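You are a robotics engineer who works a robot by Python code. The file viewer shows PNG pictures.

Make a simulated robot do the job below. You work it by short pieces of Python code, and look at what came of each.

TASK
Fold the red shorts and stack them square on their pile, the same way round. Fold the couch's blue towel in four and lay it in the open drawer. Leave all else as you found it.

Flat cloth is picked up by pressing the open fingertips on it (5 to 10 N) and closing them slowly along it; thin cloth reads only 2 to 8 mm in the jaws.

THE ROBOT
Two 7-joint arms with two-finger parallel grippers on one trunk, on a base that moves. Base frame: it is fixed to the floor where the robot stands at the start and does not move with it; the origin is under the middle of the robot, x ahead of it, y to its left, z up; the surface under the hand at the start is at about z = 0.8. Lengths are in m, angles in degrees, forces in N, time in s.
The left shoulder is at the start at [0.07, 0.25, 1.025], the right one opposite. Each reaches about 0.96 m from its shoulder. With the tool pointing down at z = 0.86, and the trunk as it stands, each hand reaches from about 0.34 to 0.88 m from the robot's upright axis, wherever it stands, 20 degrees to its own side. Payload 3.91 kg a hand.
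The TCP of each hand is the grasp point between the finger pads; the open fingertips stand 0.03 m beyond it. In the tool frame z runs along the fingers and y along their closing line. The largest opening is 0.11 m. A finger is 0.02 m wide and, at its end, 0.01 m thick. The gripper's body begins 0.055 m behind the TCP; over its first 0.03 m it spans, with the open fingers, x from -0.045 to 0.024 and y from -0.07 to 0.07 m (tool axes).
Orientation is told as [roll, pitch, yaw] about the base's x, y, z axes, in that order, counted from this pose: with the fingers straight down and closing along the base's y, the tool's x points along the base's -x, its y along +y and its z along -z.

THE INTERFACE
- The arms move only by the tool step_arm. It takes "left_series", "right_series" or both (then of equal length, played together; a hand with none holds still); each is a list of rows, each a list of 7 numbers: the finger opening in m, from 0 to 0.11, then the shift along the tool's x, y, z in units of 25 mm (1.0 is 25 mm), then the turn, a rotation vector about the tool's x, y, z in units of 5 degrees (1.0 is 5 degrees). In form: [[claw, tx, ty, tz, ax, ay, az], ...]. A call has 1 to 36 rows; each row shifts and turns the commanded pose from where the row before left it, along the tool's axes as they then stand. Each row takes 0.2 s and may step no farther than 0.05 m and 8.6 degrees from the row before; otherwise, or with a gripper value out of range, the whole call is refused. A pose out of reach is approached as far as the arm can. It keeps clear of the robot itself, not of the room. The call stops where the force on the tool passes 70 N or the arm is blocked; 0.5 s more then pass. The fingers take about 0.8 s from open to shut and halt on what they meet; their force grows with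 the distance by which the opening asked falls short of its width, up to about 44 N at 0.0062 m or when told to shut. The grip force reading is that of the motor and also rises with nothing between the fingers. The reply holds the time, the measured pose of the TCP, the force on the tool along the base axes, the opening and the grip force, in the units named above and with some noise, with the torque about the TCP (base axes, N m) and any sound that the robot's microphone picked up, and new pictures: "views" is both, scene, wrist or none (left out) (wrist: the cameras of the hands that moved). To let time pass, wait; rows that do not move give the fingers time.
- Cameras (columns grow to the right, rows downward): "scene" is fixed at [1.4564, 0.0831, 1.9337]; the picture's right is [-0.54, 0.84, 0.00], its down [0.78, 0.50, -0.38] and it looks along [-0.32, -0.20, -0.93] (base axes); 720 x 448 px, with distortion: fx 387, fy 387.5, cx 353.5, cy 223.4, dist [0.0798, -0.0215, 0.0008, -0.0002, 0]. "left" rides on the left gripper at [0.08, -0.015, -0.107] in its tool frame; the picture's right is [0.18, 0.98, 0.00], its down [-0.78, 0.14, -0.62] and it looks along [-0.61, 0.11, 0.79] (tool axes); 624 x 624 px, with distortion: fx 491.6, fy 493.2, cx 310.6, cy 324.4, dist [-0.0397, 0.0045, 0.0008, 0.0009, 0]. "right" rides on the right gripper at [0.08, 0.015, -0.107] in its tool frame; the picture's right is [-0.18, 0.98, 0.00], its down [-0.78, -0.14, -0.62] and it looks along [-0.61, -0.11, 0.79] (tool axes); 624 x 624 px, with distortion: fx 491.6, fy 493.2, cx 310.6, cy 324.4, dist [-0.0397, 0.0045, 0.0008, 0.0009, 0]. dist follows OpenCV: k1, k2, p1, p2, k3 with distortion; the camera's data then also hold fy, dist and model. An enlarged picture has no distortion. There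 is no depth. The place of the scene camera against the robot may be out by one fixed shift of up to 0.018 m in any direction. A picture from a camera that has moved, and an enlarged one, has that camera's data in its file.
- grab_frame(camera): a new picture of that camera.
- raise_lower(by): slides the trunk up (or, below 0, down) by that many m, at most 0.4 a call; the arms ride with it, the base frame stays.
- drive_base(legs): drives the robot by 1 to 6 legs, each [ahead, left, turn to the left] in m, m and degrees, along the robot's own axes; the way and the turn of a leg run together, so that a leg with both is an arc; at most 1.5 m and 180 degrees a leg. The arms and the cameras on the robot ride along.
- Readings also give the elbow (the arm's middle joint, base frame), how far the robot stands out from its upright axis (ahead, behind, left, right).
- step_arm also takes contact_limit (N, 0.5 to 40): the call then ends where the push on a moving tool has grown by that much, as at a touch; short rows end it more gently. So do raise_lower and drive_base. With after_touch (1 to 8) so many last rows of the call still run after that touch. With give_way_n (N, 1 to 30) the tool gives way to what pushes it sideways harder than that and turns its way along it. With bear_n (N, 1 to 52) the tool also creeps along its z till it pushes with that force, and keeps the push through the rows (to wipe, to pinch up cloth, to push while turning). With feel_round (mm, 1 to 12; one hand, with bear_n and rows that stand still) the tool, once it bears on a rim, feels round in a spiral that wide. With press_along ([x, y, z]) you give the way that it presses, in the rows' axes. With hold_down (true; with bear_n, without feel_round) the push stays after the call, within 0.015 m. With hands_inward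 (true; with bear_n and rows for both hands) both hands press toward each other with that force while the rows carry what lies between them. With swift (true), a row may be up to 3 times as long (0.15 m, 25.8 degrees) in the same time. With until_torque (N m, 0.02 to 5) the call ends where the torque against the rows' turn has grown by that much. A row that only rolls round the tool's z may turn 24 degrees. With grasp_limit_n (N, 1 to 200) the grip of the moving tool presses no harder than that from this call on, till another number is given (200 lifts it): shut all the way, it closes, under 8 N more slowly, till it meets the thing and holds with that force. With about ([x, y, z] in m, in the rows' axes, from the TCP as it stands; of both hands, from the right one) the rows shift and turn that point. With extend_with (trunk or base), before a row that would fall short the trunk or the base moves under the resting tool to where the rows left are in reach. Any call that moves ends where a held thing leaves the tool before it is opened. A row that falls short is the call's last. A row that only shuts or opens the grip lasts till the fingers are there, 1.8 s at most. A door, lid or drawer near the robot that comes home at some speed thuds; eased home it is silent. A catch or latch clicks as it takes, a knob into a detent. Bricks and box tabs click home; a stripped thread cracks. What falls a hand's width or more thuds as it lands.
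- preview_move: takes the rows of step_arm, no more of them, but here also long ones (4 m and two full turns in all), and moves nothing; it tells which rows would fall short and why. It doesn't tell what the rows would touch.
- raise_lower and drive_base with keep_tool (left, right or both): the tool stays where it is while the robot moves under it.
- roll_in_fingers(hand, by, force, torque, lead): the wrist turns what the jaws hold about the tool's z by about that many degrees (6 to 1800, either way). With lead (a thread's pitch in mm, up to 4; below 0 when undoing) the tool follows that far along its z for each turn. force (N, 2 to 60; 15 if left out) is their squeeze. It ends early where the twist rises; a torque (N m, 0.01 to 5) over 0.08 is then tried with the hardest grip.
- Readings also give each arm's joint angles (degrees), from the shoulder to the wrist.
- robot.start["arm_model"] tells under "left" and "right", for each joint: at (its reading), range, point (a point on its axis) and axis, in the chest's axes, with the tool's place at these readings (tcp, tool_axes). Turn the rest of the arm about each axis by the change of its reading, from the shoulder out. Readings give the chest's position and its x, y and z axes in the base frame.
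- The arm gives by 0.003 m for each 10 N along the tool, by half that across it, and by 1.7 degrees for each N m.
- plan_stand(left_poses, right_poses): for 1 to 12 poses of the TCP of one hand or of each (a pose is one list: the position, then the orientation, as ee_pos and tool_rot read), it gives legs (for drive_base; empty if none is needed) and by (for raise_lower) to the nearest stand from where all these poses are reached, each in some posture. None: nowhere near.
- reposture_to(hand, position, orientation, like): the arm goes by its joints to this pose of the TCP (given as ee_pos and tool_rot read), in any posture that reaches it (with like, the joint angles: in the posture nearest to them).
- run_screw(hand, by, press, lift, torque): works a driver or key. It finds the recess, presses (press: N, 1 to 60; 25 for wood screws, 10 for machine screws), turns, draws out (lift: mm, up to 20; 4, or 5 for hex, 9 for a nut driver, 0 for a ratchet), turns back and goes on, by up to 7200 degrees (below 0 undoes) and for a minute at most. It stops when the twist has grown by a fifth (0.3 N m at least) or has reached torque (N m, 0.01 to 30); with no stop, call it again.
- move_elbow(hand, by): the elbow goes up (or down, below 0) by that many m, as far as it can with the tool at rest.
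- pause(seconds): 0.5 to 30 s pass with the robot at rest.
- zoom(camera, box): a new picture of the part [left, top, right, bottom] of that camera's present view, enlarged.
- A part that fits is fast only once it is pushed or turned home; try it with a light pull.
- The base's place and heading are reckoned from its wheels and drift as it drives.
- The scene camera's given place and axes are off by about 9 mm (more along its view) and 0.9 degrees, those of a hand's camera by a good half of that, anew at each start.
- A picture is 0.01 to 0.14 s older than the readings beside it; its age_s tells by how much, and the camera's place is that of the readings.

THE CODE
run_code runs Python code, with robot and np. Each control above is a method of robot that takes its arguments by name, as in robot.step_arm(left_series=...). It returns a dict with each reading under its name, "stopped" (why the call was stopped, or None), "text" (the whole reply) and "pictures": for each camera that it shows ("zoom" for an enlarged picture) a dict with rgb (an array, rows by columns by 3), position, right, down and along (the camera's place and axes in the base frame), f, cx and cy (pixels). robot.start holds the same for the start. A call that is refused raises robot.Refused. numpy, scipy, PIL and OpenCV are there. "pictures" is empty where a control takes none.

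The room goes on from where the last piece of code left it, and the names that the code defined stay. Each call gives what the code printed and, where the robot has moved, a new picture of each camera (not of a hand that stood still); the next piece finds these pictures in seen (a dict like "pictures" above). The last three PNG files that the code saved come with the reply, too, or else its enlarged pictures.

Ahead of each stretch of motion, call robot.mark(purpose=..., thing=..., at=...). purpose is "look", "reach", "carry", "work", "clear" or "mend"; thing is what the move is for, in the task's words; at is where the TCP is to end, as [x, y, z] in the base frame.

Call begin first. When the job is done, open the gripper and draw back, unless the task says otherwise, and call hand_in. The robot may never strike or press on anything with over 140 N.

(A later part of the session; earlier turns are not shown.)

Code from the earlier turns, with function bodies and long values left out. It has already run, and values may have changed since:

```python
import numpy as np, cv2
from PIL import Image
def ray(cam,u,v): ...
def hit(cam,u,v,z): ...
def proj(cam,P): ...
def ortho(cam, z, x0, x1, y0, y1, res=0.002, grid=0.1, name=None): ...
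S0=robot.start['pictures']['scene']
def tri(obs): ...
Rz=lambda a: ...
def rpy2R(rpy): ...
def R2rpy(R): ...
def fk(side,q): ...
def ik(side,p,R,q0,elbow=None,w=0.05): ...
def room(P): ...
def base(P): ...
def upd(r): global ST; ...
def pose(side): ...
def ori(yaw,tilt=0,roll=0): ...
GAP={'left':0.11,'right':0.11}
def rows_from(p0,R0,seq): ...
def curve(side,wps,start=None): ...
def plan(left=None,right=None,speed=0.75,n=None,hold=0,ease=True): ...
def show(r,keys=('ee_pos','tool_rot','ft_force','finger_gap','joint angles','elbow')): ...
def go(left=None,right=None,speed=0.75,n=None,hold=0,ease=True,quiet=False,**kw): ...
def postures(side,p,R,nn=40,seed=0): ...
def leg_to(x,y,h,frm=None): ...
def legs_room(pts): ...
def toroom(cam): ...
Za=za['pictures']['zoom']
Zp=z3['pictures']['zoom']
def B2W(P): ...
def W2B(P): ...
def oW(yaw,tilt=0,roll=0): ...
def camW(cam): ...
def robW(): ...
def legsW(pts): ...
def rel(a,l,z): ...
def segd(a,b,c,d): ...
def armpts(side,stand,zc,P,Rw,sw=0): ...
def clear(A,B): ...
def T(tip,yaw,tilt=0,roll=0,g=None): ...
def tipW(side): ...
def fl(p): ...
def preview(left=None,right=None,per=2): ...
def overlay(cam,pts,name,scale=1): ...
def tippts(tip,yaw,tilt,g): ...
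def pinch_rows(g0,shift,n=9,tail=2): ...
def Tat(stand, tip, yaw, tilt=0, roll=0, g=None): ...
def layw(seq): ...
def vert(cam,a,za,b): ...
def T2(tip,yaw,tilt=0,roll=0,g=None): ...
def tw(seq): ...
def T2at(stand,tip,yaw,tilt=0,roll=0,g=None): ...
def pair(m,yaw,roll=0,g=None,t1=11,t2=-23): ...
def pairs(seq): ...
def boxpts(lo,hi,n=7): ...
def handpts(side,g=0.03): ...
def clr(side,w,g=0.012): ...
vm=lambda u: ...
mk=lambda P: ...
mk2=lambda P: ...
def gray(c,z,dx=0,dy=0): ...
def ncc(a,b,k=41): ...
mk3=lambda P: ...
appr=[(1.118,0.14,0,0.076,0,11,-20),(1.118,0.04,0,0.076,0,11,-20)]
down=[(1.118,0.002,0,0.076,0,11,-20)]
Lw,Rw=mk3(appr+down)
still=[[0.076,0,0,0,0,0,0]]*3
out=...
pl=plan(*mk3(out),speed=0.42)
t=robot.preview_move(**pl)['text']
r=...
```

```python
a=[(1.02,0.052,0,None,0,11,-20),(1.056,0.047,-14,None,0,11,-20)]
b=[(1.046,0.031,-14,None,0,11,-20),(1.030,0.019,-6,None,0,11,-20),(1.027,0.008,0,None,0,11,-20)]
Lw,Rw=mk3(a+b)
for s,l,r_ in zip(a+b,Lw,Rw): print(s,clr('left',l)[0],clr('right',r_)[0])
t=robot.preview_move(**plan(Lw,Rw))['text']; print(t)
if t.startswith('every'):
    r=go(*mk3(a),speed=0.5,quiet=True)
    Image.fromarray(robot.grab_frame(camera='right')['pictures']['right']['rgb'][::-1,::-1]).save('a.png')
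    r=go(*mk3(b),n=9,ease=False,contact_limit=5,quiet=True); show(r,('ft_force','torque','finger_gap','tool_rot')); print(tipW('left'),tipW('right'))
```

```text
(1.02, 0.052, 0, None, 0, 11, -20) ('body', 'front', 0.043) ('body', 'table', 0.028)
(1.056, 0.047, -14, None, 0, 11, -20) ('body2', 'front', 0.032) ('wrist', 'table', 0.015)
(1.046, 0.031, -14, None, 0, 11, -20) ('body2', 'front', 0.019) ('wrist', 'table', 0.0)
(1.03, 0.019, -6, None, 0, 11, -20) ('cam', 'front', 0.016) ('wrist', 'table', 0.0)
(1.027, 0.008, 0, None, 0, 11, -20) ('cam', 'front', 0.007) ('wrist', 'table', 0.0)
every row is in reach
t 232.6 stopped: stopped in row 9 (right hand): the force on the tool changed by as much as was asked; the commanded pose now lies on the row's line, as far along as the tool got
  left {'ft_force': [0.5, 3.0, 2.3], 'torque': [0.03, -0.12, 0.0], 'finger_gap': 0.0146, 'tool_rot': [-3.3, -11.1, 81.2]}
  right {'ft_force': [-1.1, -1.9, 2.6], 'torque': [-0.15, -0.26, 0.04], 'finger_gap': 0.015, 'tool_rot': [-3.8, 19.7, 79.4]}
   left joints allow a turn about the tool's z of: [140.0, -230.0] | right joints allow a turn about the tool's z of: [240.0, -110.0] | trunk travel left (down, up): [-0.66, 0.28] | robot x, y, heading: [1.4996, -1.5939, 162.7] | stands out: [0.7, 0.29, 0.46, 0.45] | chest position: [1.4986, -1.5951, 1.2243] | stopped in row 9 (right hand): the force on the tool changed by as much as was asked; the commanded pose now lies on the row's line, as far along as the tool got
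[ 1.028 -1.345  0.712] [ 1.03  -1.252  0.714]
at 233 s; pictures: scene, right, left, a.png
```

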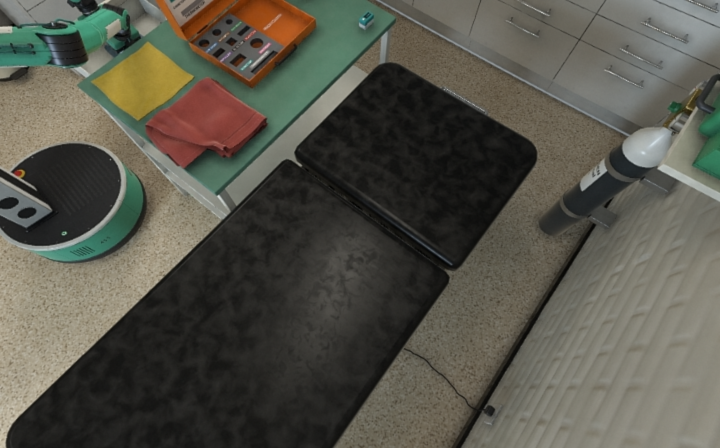

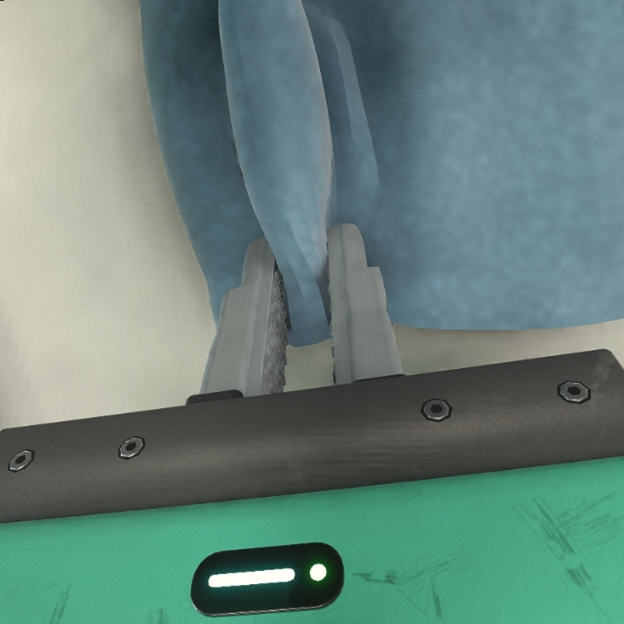

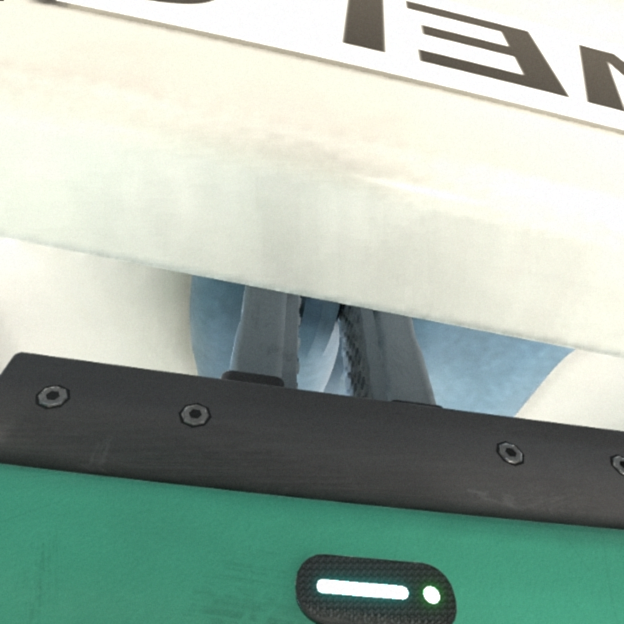

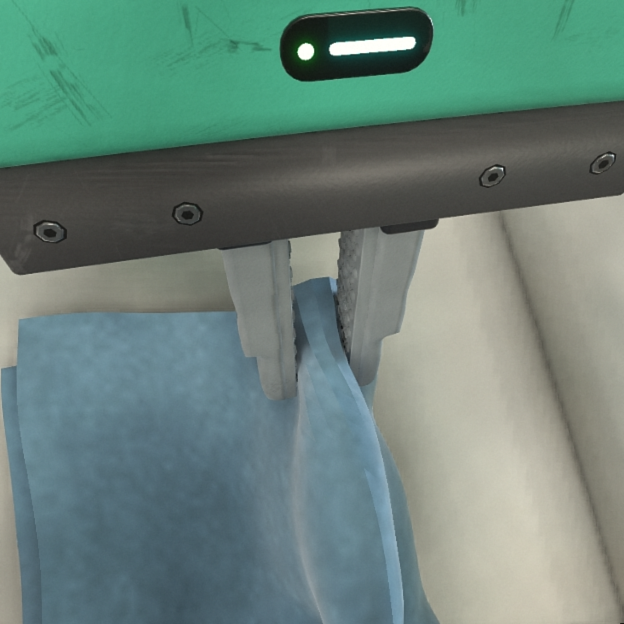

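```python
r=go(*mk3([(1.029,0.0145,0.5,None,0.0005,11,-20)]),n=2,ease=False,contact_limit=6,quiet=True); show(r,('ft_force','tool_rot'))
n=9; gs=np.linspace(0.015,0.076,n+1)[1:]
rows=[[float(g),0,-0.0305/n/0.025,0,0,0,0] for g in gs]+[[0.076,0,-0.006/0.025,0,0,0,0]]*2+[[0.076,0,0,0,0,0,0]]
r=upd(robot.step_arm(left_series=rows,right_series=rows,bear_n=4)); GAP['left']=GAP['right']=0.076
show(r,('ft_force','torque','finger_gap')); print(tipW('left'),tipW('right'))
```

```text
t 233.4 stopped: None
  left {'ft_force': [2.0, 3.8, 4.2], 'tool_rot': [1.3, -11.0, 80.4]}
  right {'ft_force': [-0.5, -2.9, 4.3], 'tool_rot': [1.0, 20.0, 80.8]}
   left joints allow a turn about the tool's z of: [150.0, -230.0] | right joints allow a turn about the tool's z of: [240.0, -120.0] | trunk travel left (down, up): [-0.66, 0.28] | robot x, y, heading: [1.4997, -1.5939, 162.6] | stands out: [0.68, 0.29, 0.46, 0.46] | chest position: [1.4992, -1.595, 1.2245]
t 236.1 stopped: None
  left {'ft_force': [-1.3, 1.2, 4.5], 'torque': [-0.02, -0.04, -0.01], 'finger_gap': 0.076}
  right {'ft_force': [-1.8, 0.7, 5.1], 'torque': [-0.08, -0.15, 0.06], 'finger_gap': 0.0762}
   left joints allow a turn about the tool's z of: [160.0, -230.0] | right joints allow a turn about the tool's z of: [230.0, -120.0] | trunk travel left (down, up): [-0.66, 0.28] | robot x, y, heading: [1.4996, -1.5939, 162.6] | stands out: [0.64, 0.29, 0.48, 0.49] | chest position: [1.4989, -1.5949, 1.2244]
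[ 1.069 -1.348  0.709] [ 1.071 -1.252  0.711]
at 236 s; pictures: scene, right, left
```

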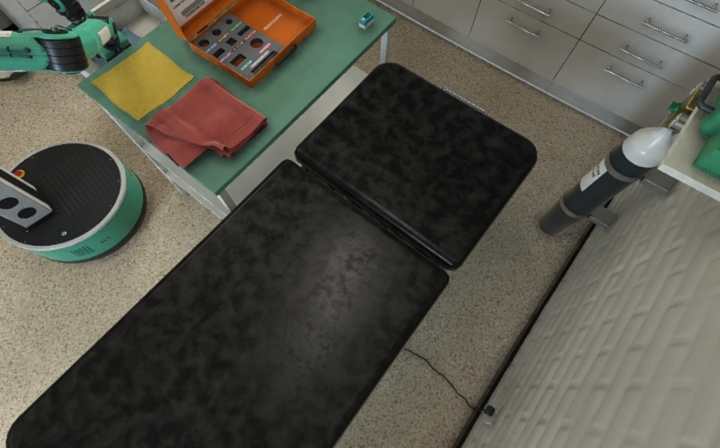

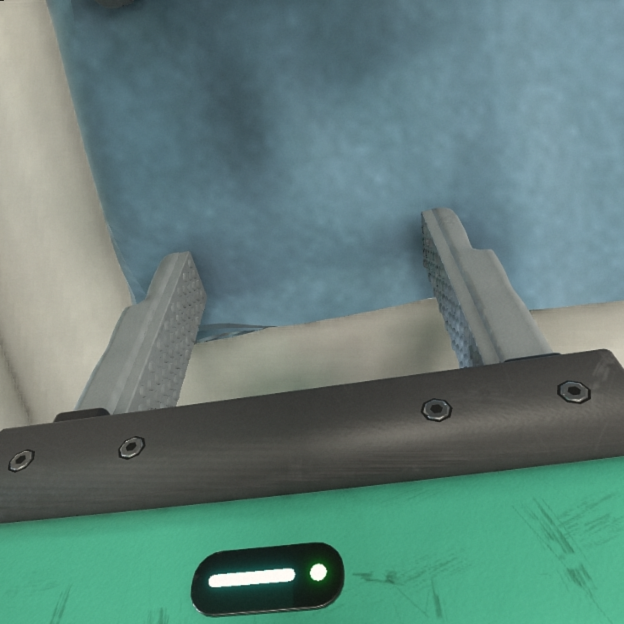

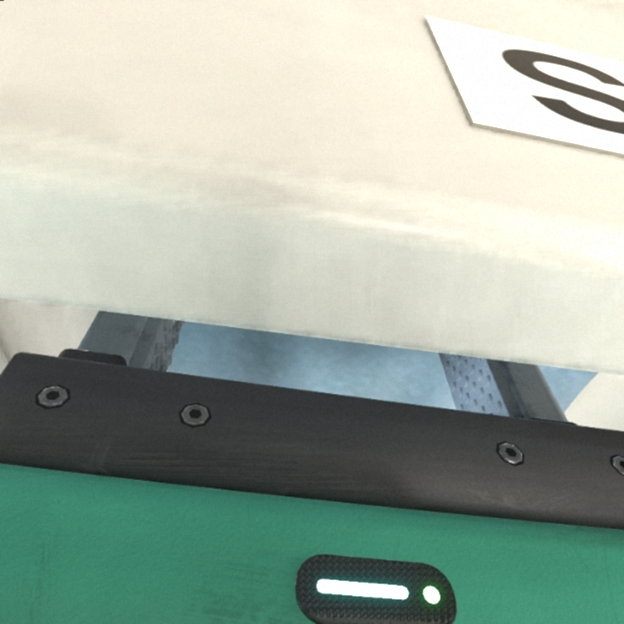

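```python
Lw,Rw=mk3([(1.07,0.05,0,None,0.0005,11,-20),(1.07,0.15,0,0.08,0,11,-20)])
Lw.append(T([1.07,-1.385,0.98],88.6,5,g=0.11)); Rw.append(T([1.13,-1.21,1.0],88.6,-15,g=0.11))
t=robot.preview_move(**plan(Lw,Rw))['text']; print(t)
if t.startswith('every'):
    robot.mark(purpose='clear',thing='blue towel',at=fl(Lw[-1][0]))
    r=go(Lw,Rw,speed=0.55,hold=1,quiet=True); show(r,('ft_force','finger_gap')); print(tipW('left'),tipW('right'))
    zz=robot.zoom(camera='left',box=[190,0,490,300])['pictures']['zoom']; zzw=camW(zz)
    a=ortho(zzw,0.712,0.87,1.22,-1.45,-1.15,res=0.0005,grid=0.05); Image.fromarray(np.hstack([a,np.ascontiguousarray(zz['rgb'][::-1,::-1])[:a.shape[0]]])).save('a.png')
```

```text
every row is in reach
t 239.5 stopped: None
  left {'ft_force': [0.4, 0.2, 0.1], 'finger_gap': 0.1085}
  right {'ft_force': [-0.7, 0.4, 0.0], 'finger_gap': 0.1084}
   left joints allow a turn about the tool's z of: [160.0, -190.0] | right joints allow a turn about the tool's z of: [220.0, -140.0] | trunk travel left (down, up): [-0.66, 0.28] | robot x, y, heading: [1.4996, -1.5939, 162.7] | stands out: [0.63, 0.29, 0.5, 0.57] | chest position: [1.4983, -1.5944, 1.2246]
[ 1.07  -1.383  0.978] [ 1.13  -1.209  0.999]
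at 240 s; pictures: scene, right, left, a.png
```

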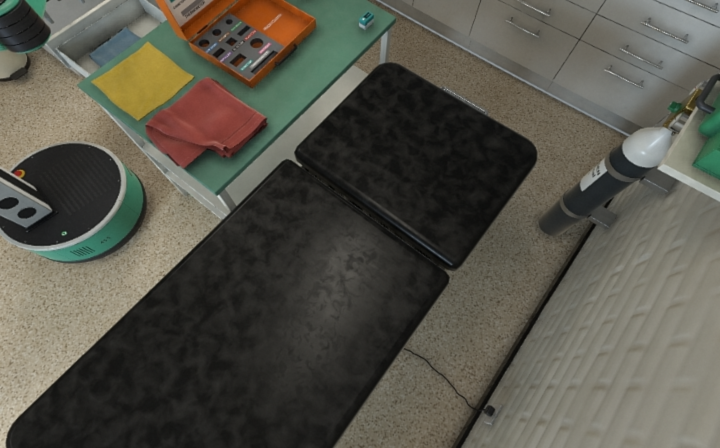

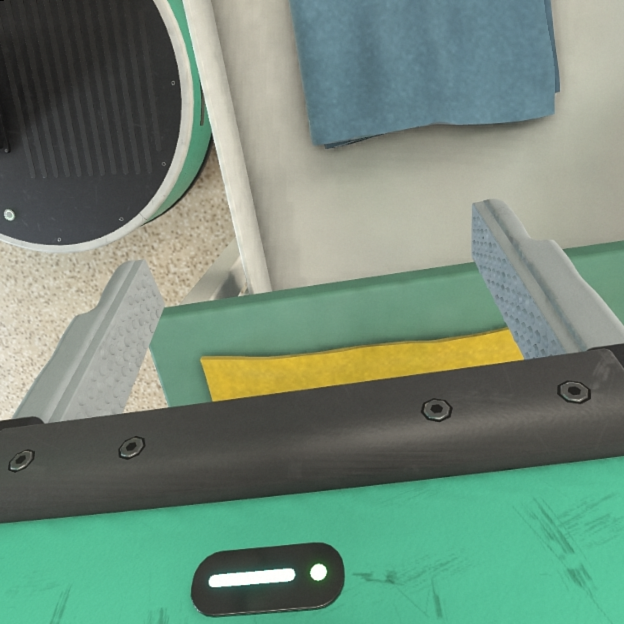

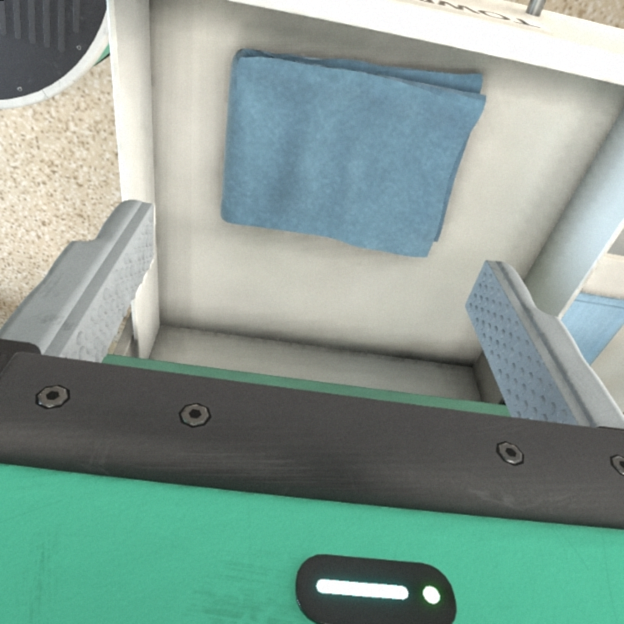

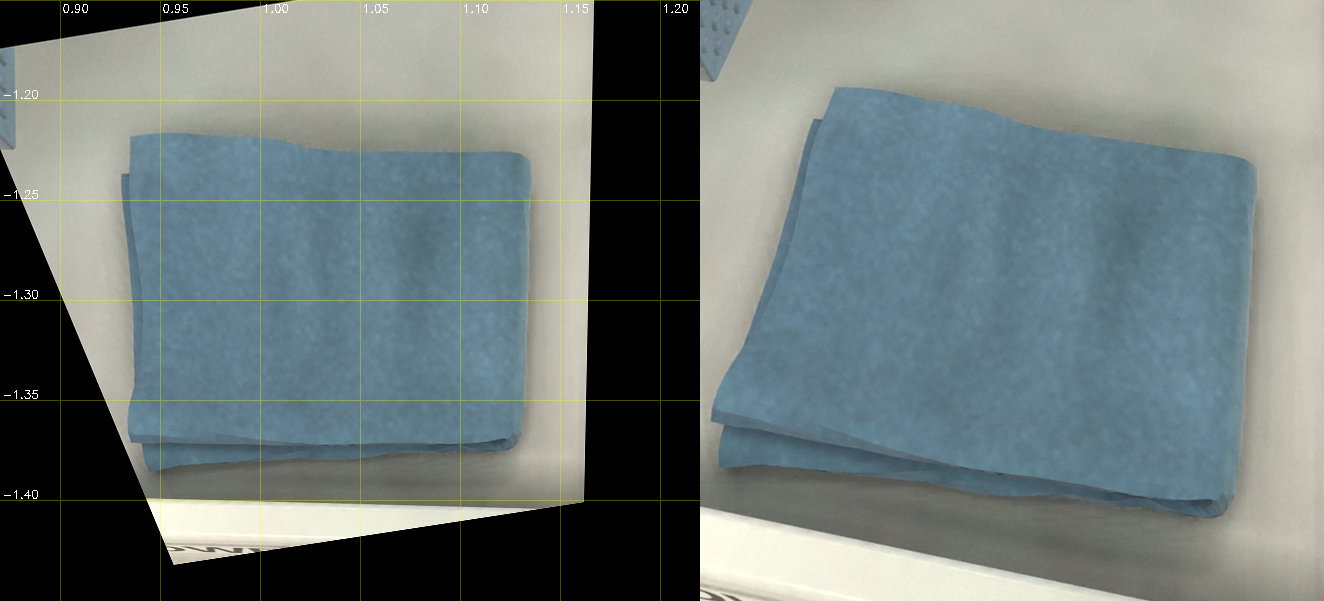

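```python
n1=robot.zoom(camera='scene',box=[30,0,190,100])['pictures']['zoom']['rgb']; Image.fromarray(np.vstack([n1,Za['rgb']])).save('a.png')
n2=robot.zoom(camera='scene',box=[130,60,290,180])['pictures']['zoom']
im=ortho(toroom(n2),0.875,0.9,1.35,-0.85,-0.42,res=0.0006,grid=0.05)
P=np.array([hit(toroom(Zp),*p,0.862)[:2] for p in[(572,222),(411,362),(380,340),(340,332),(268,390),(135,257),(365,74)]])
cv2.polylines(im,[np.stack([(P[:,0]-0.9)/0.0006,(-0.42-P[:,1])/0.0006],1).astype(np.int32)],True,(0,255,255),1); Image.fromarray(im).save('b.png')
Sn=robot.grab_frame(camera='scene')['pictures']['scene']['rgb']
Image.fromarray(np.vstack([Sn,S0['rgb']])).save('c.png')
```

```text
at 240 s; pictures: a.png, b.png, c.png
```

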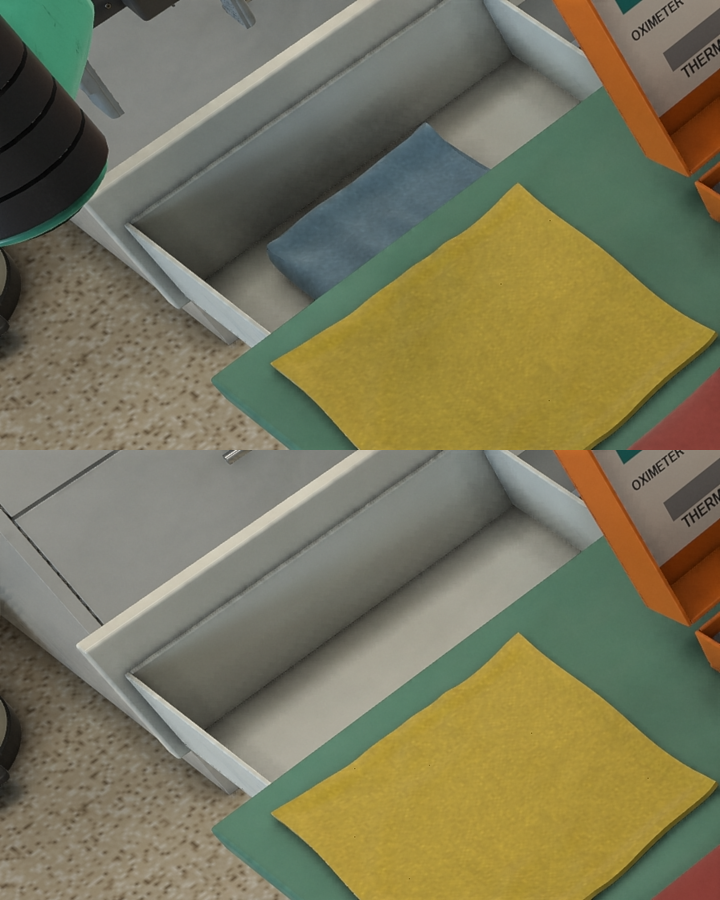

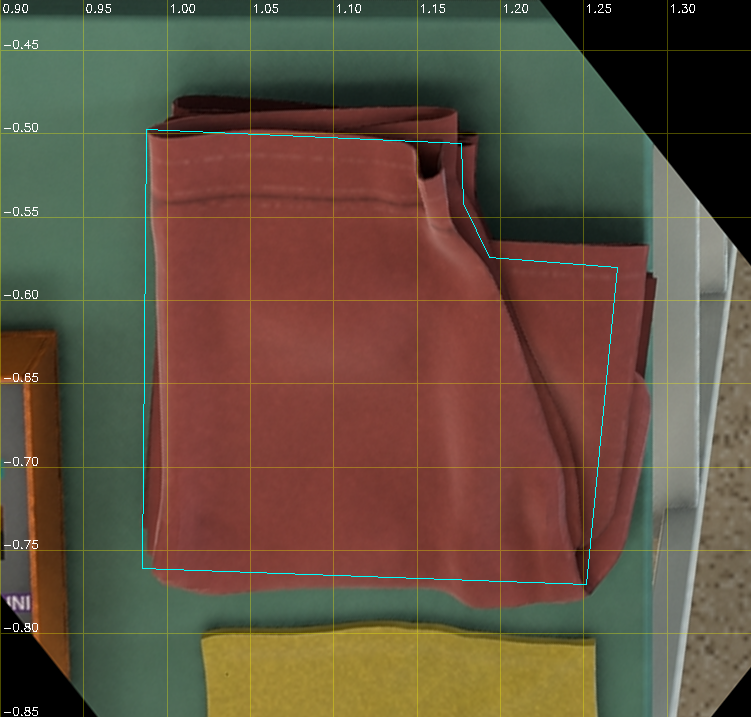

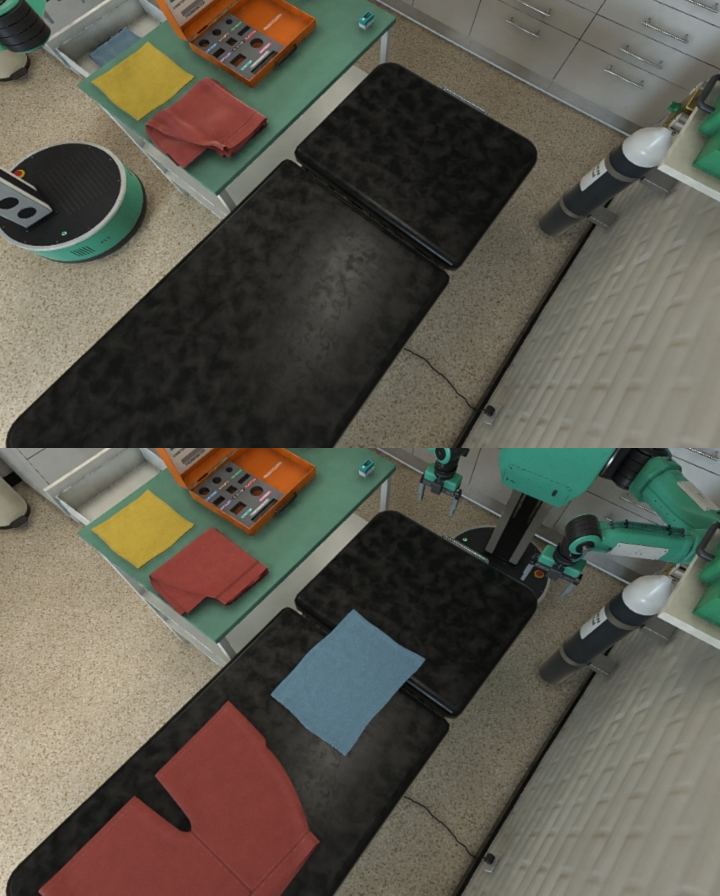

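Request:
hand_in()

```text
Handed in.
```

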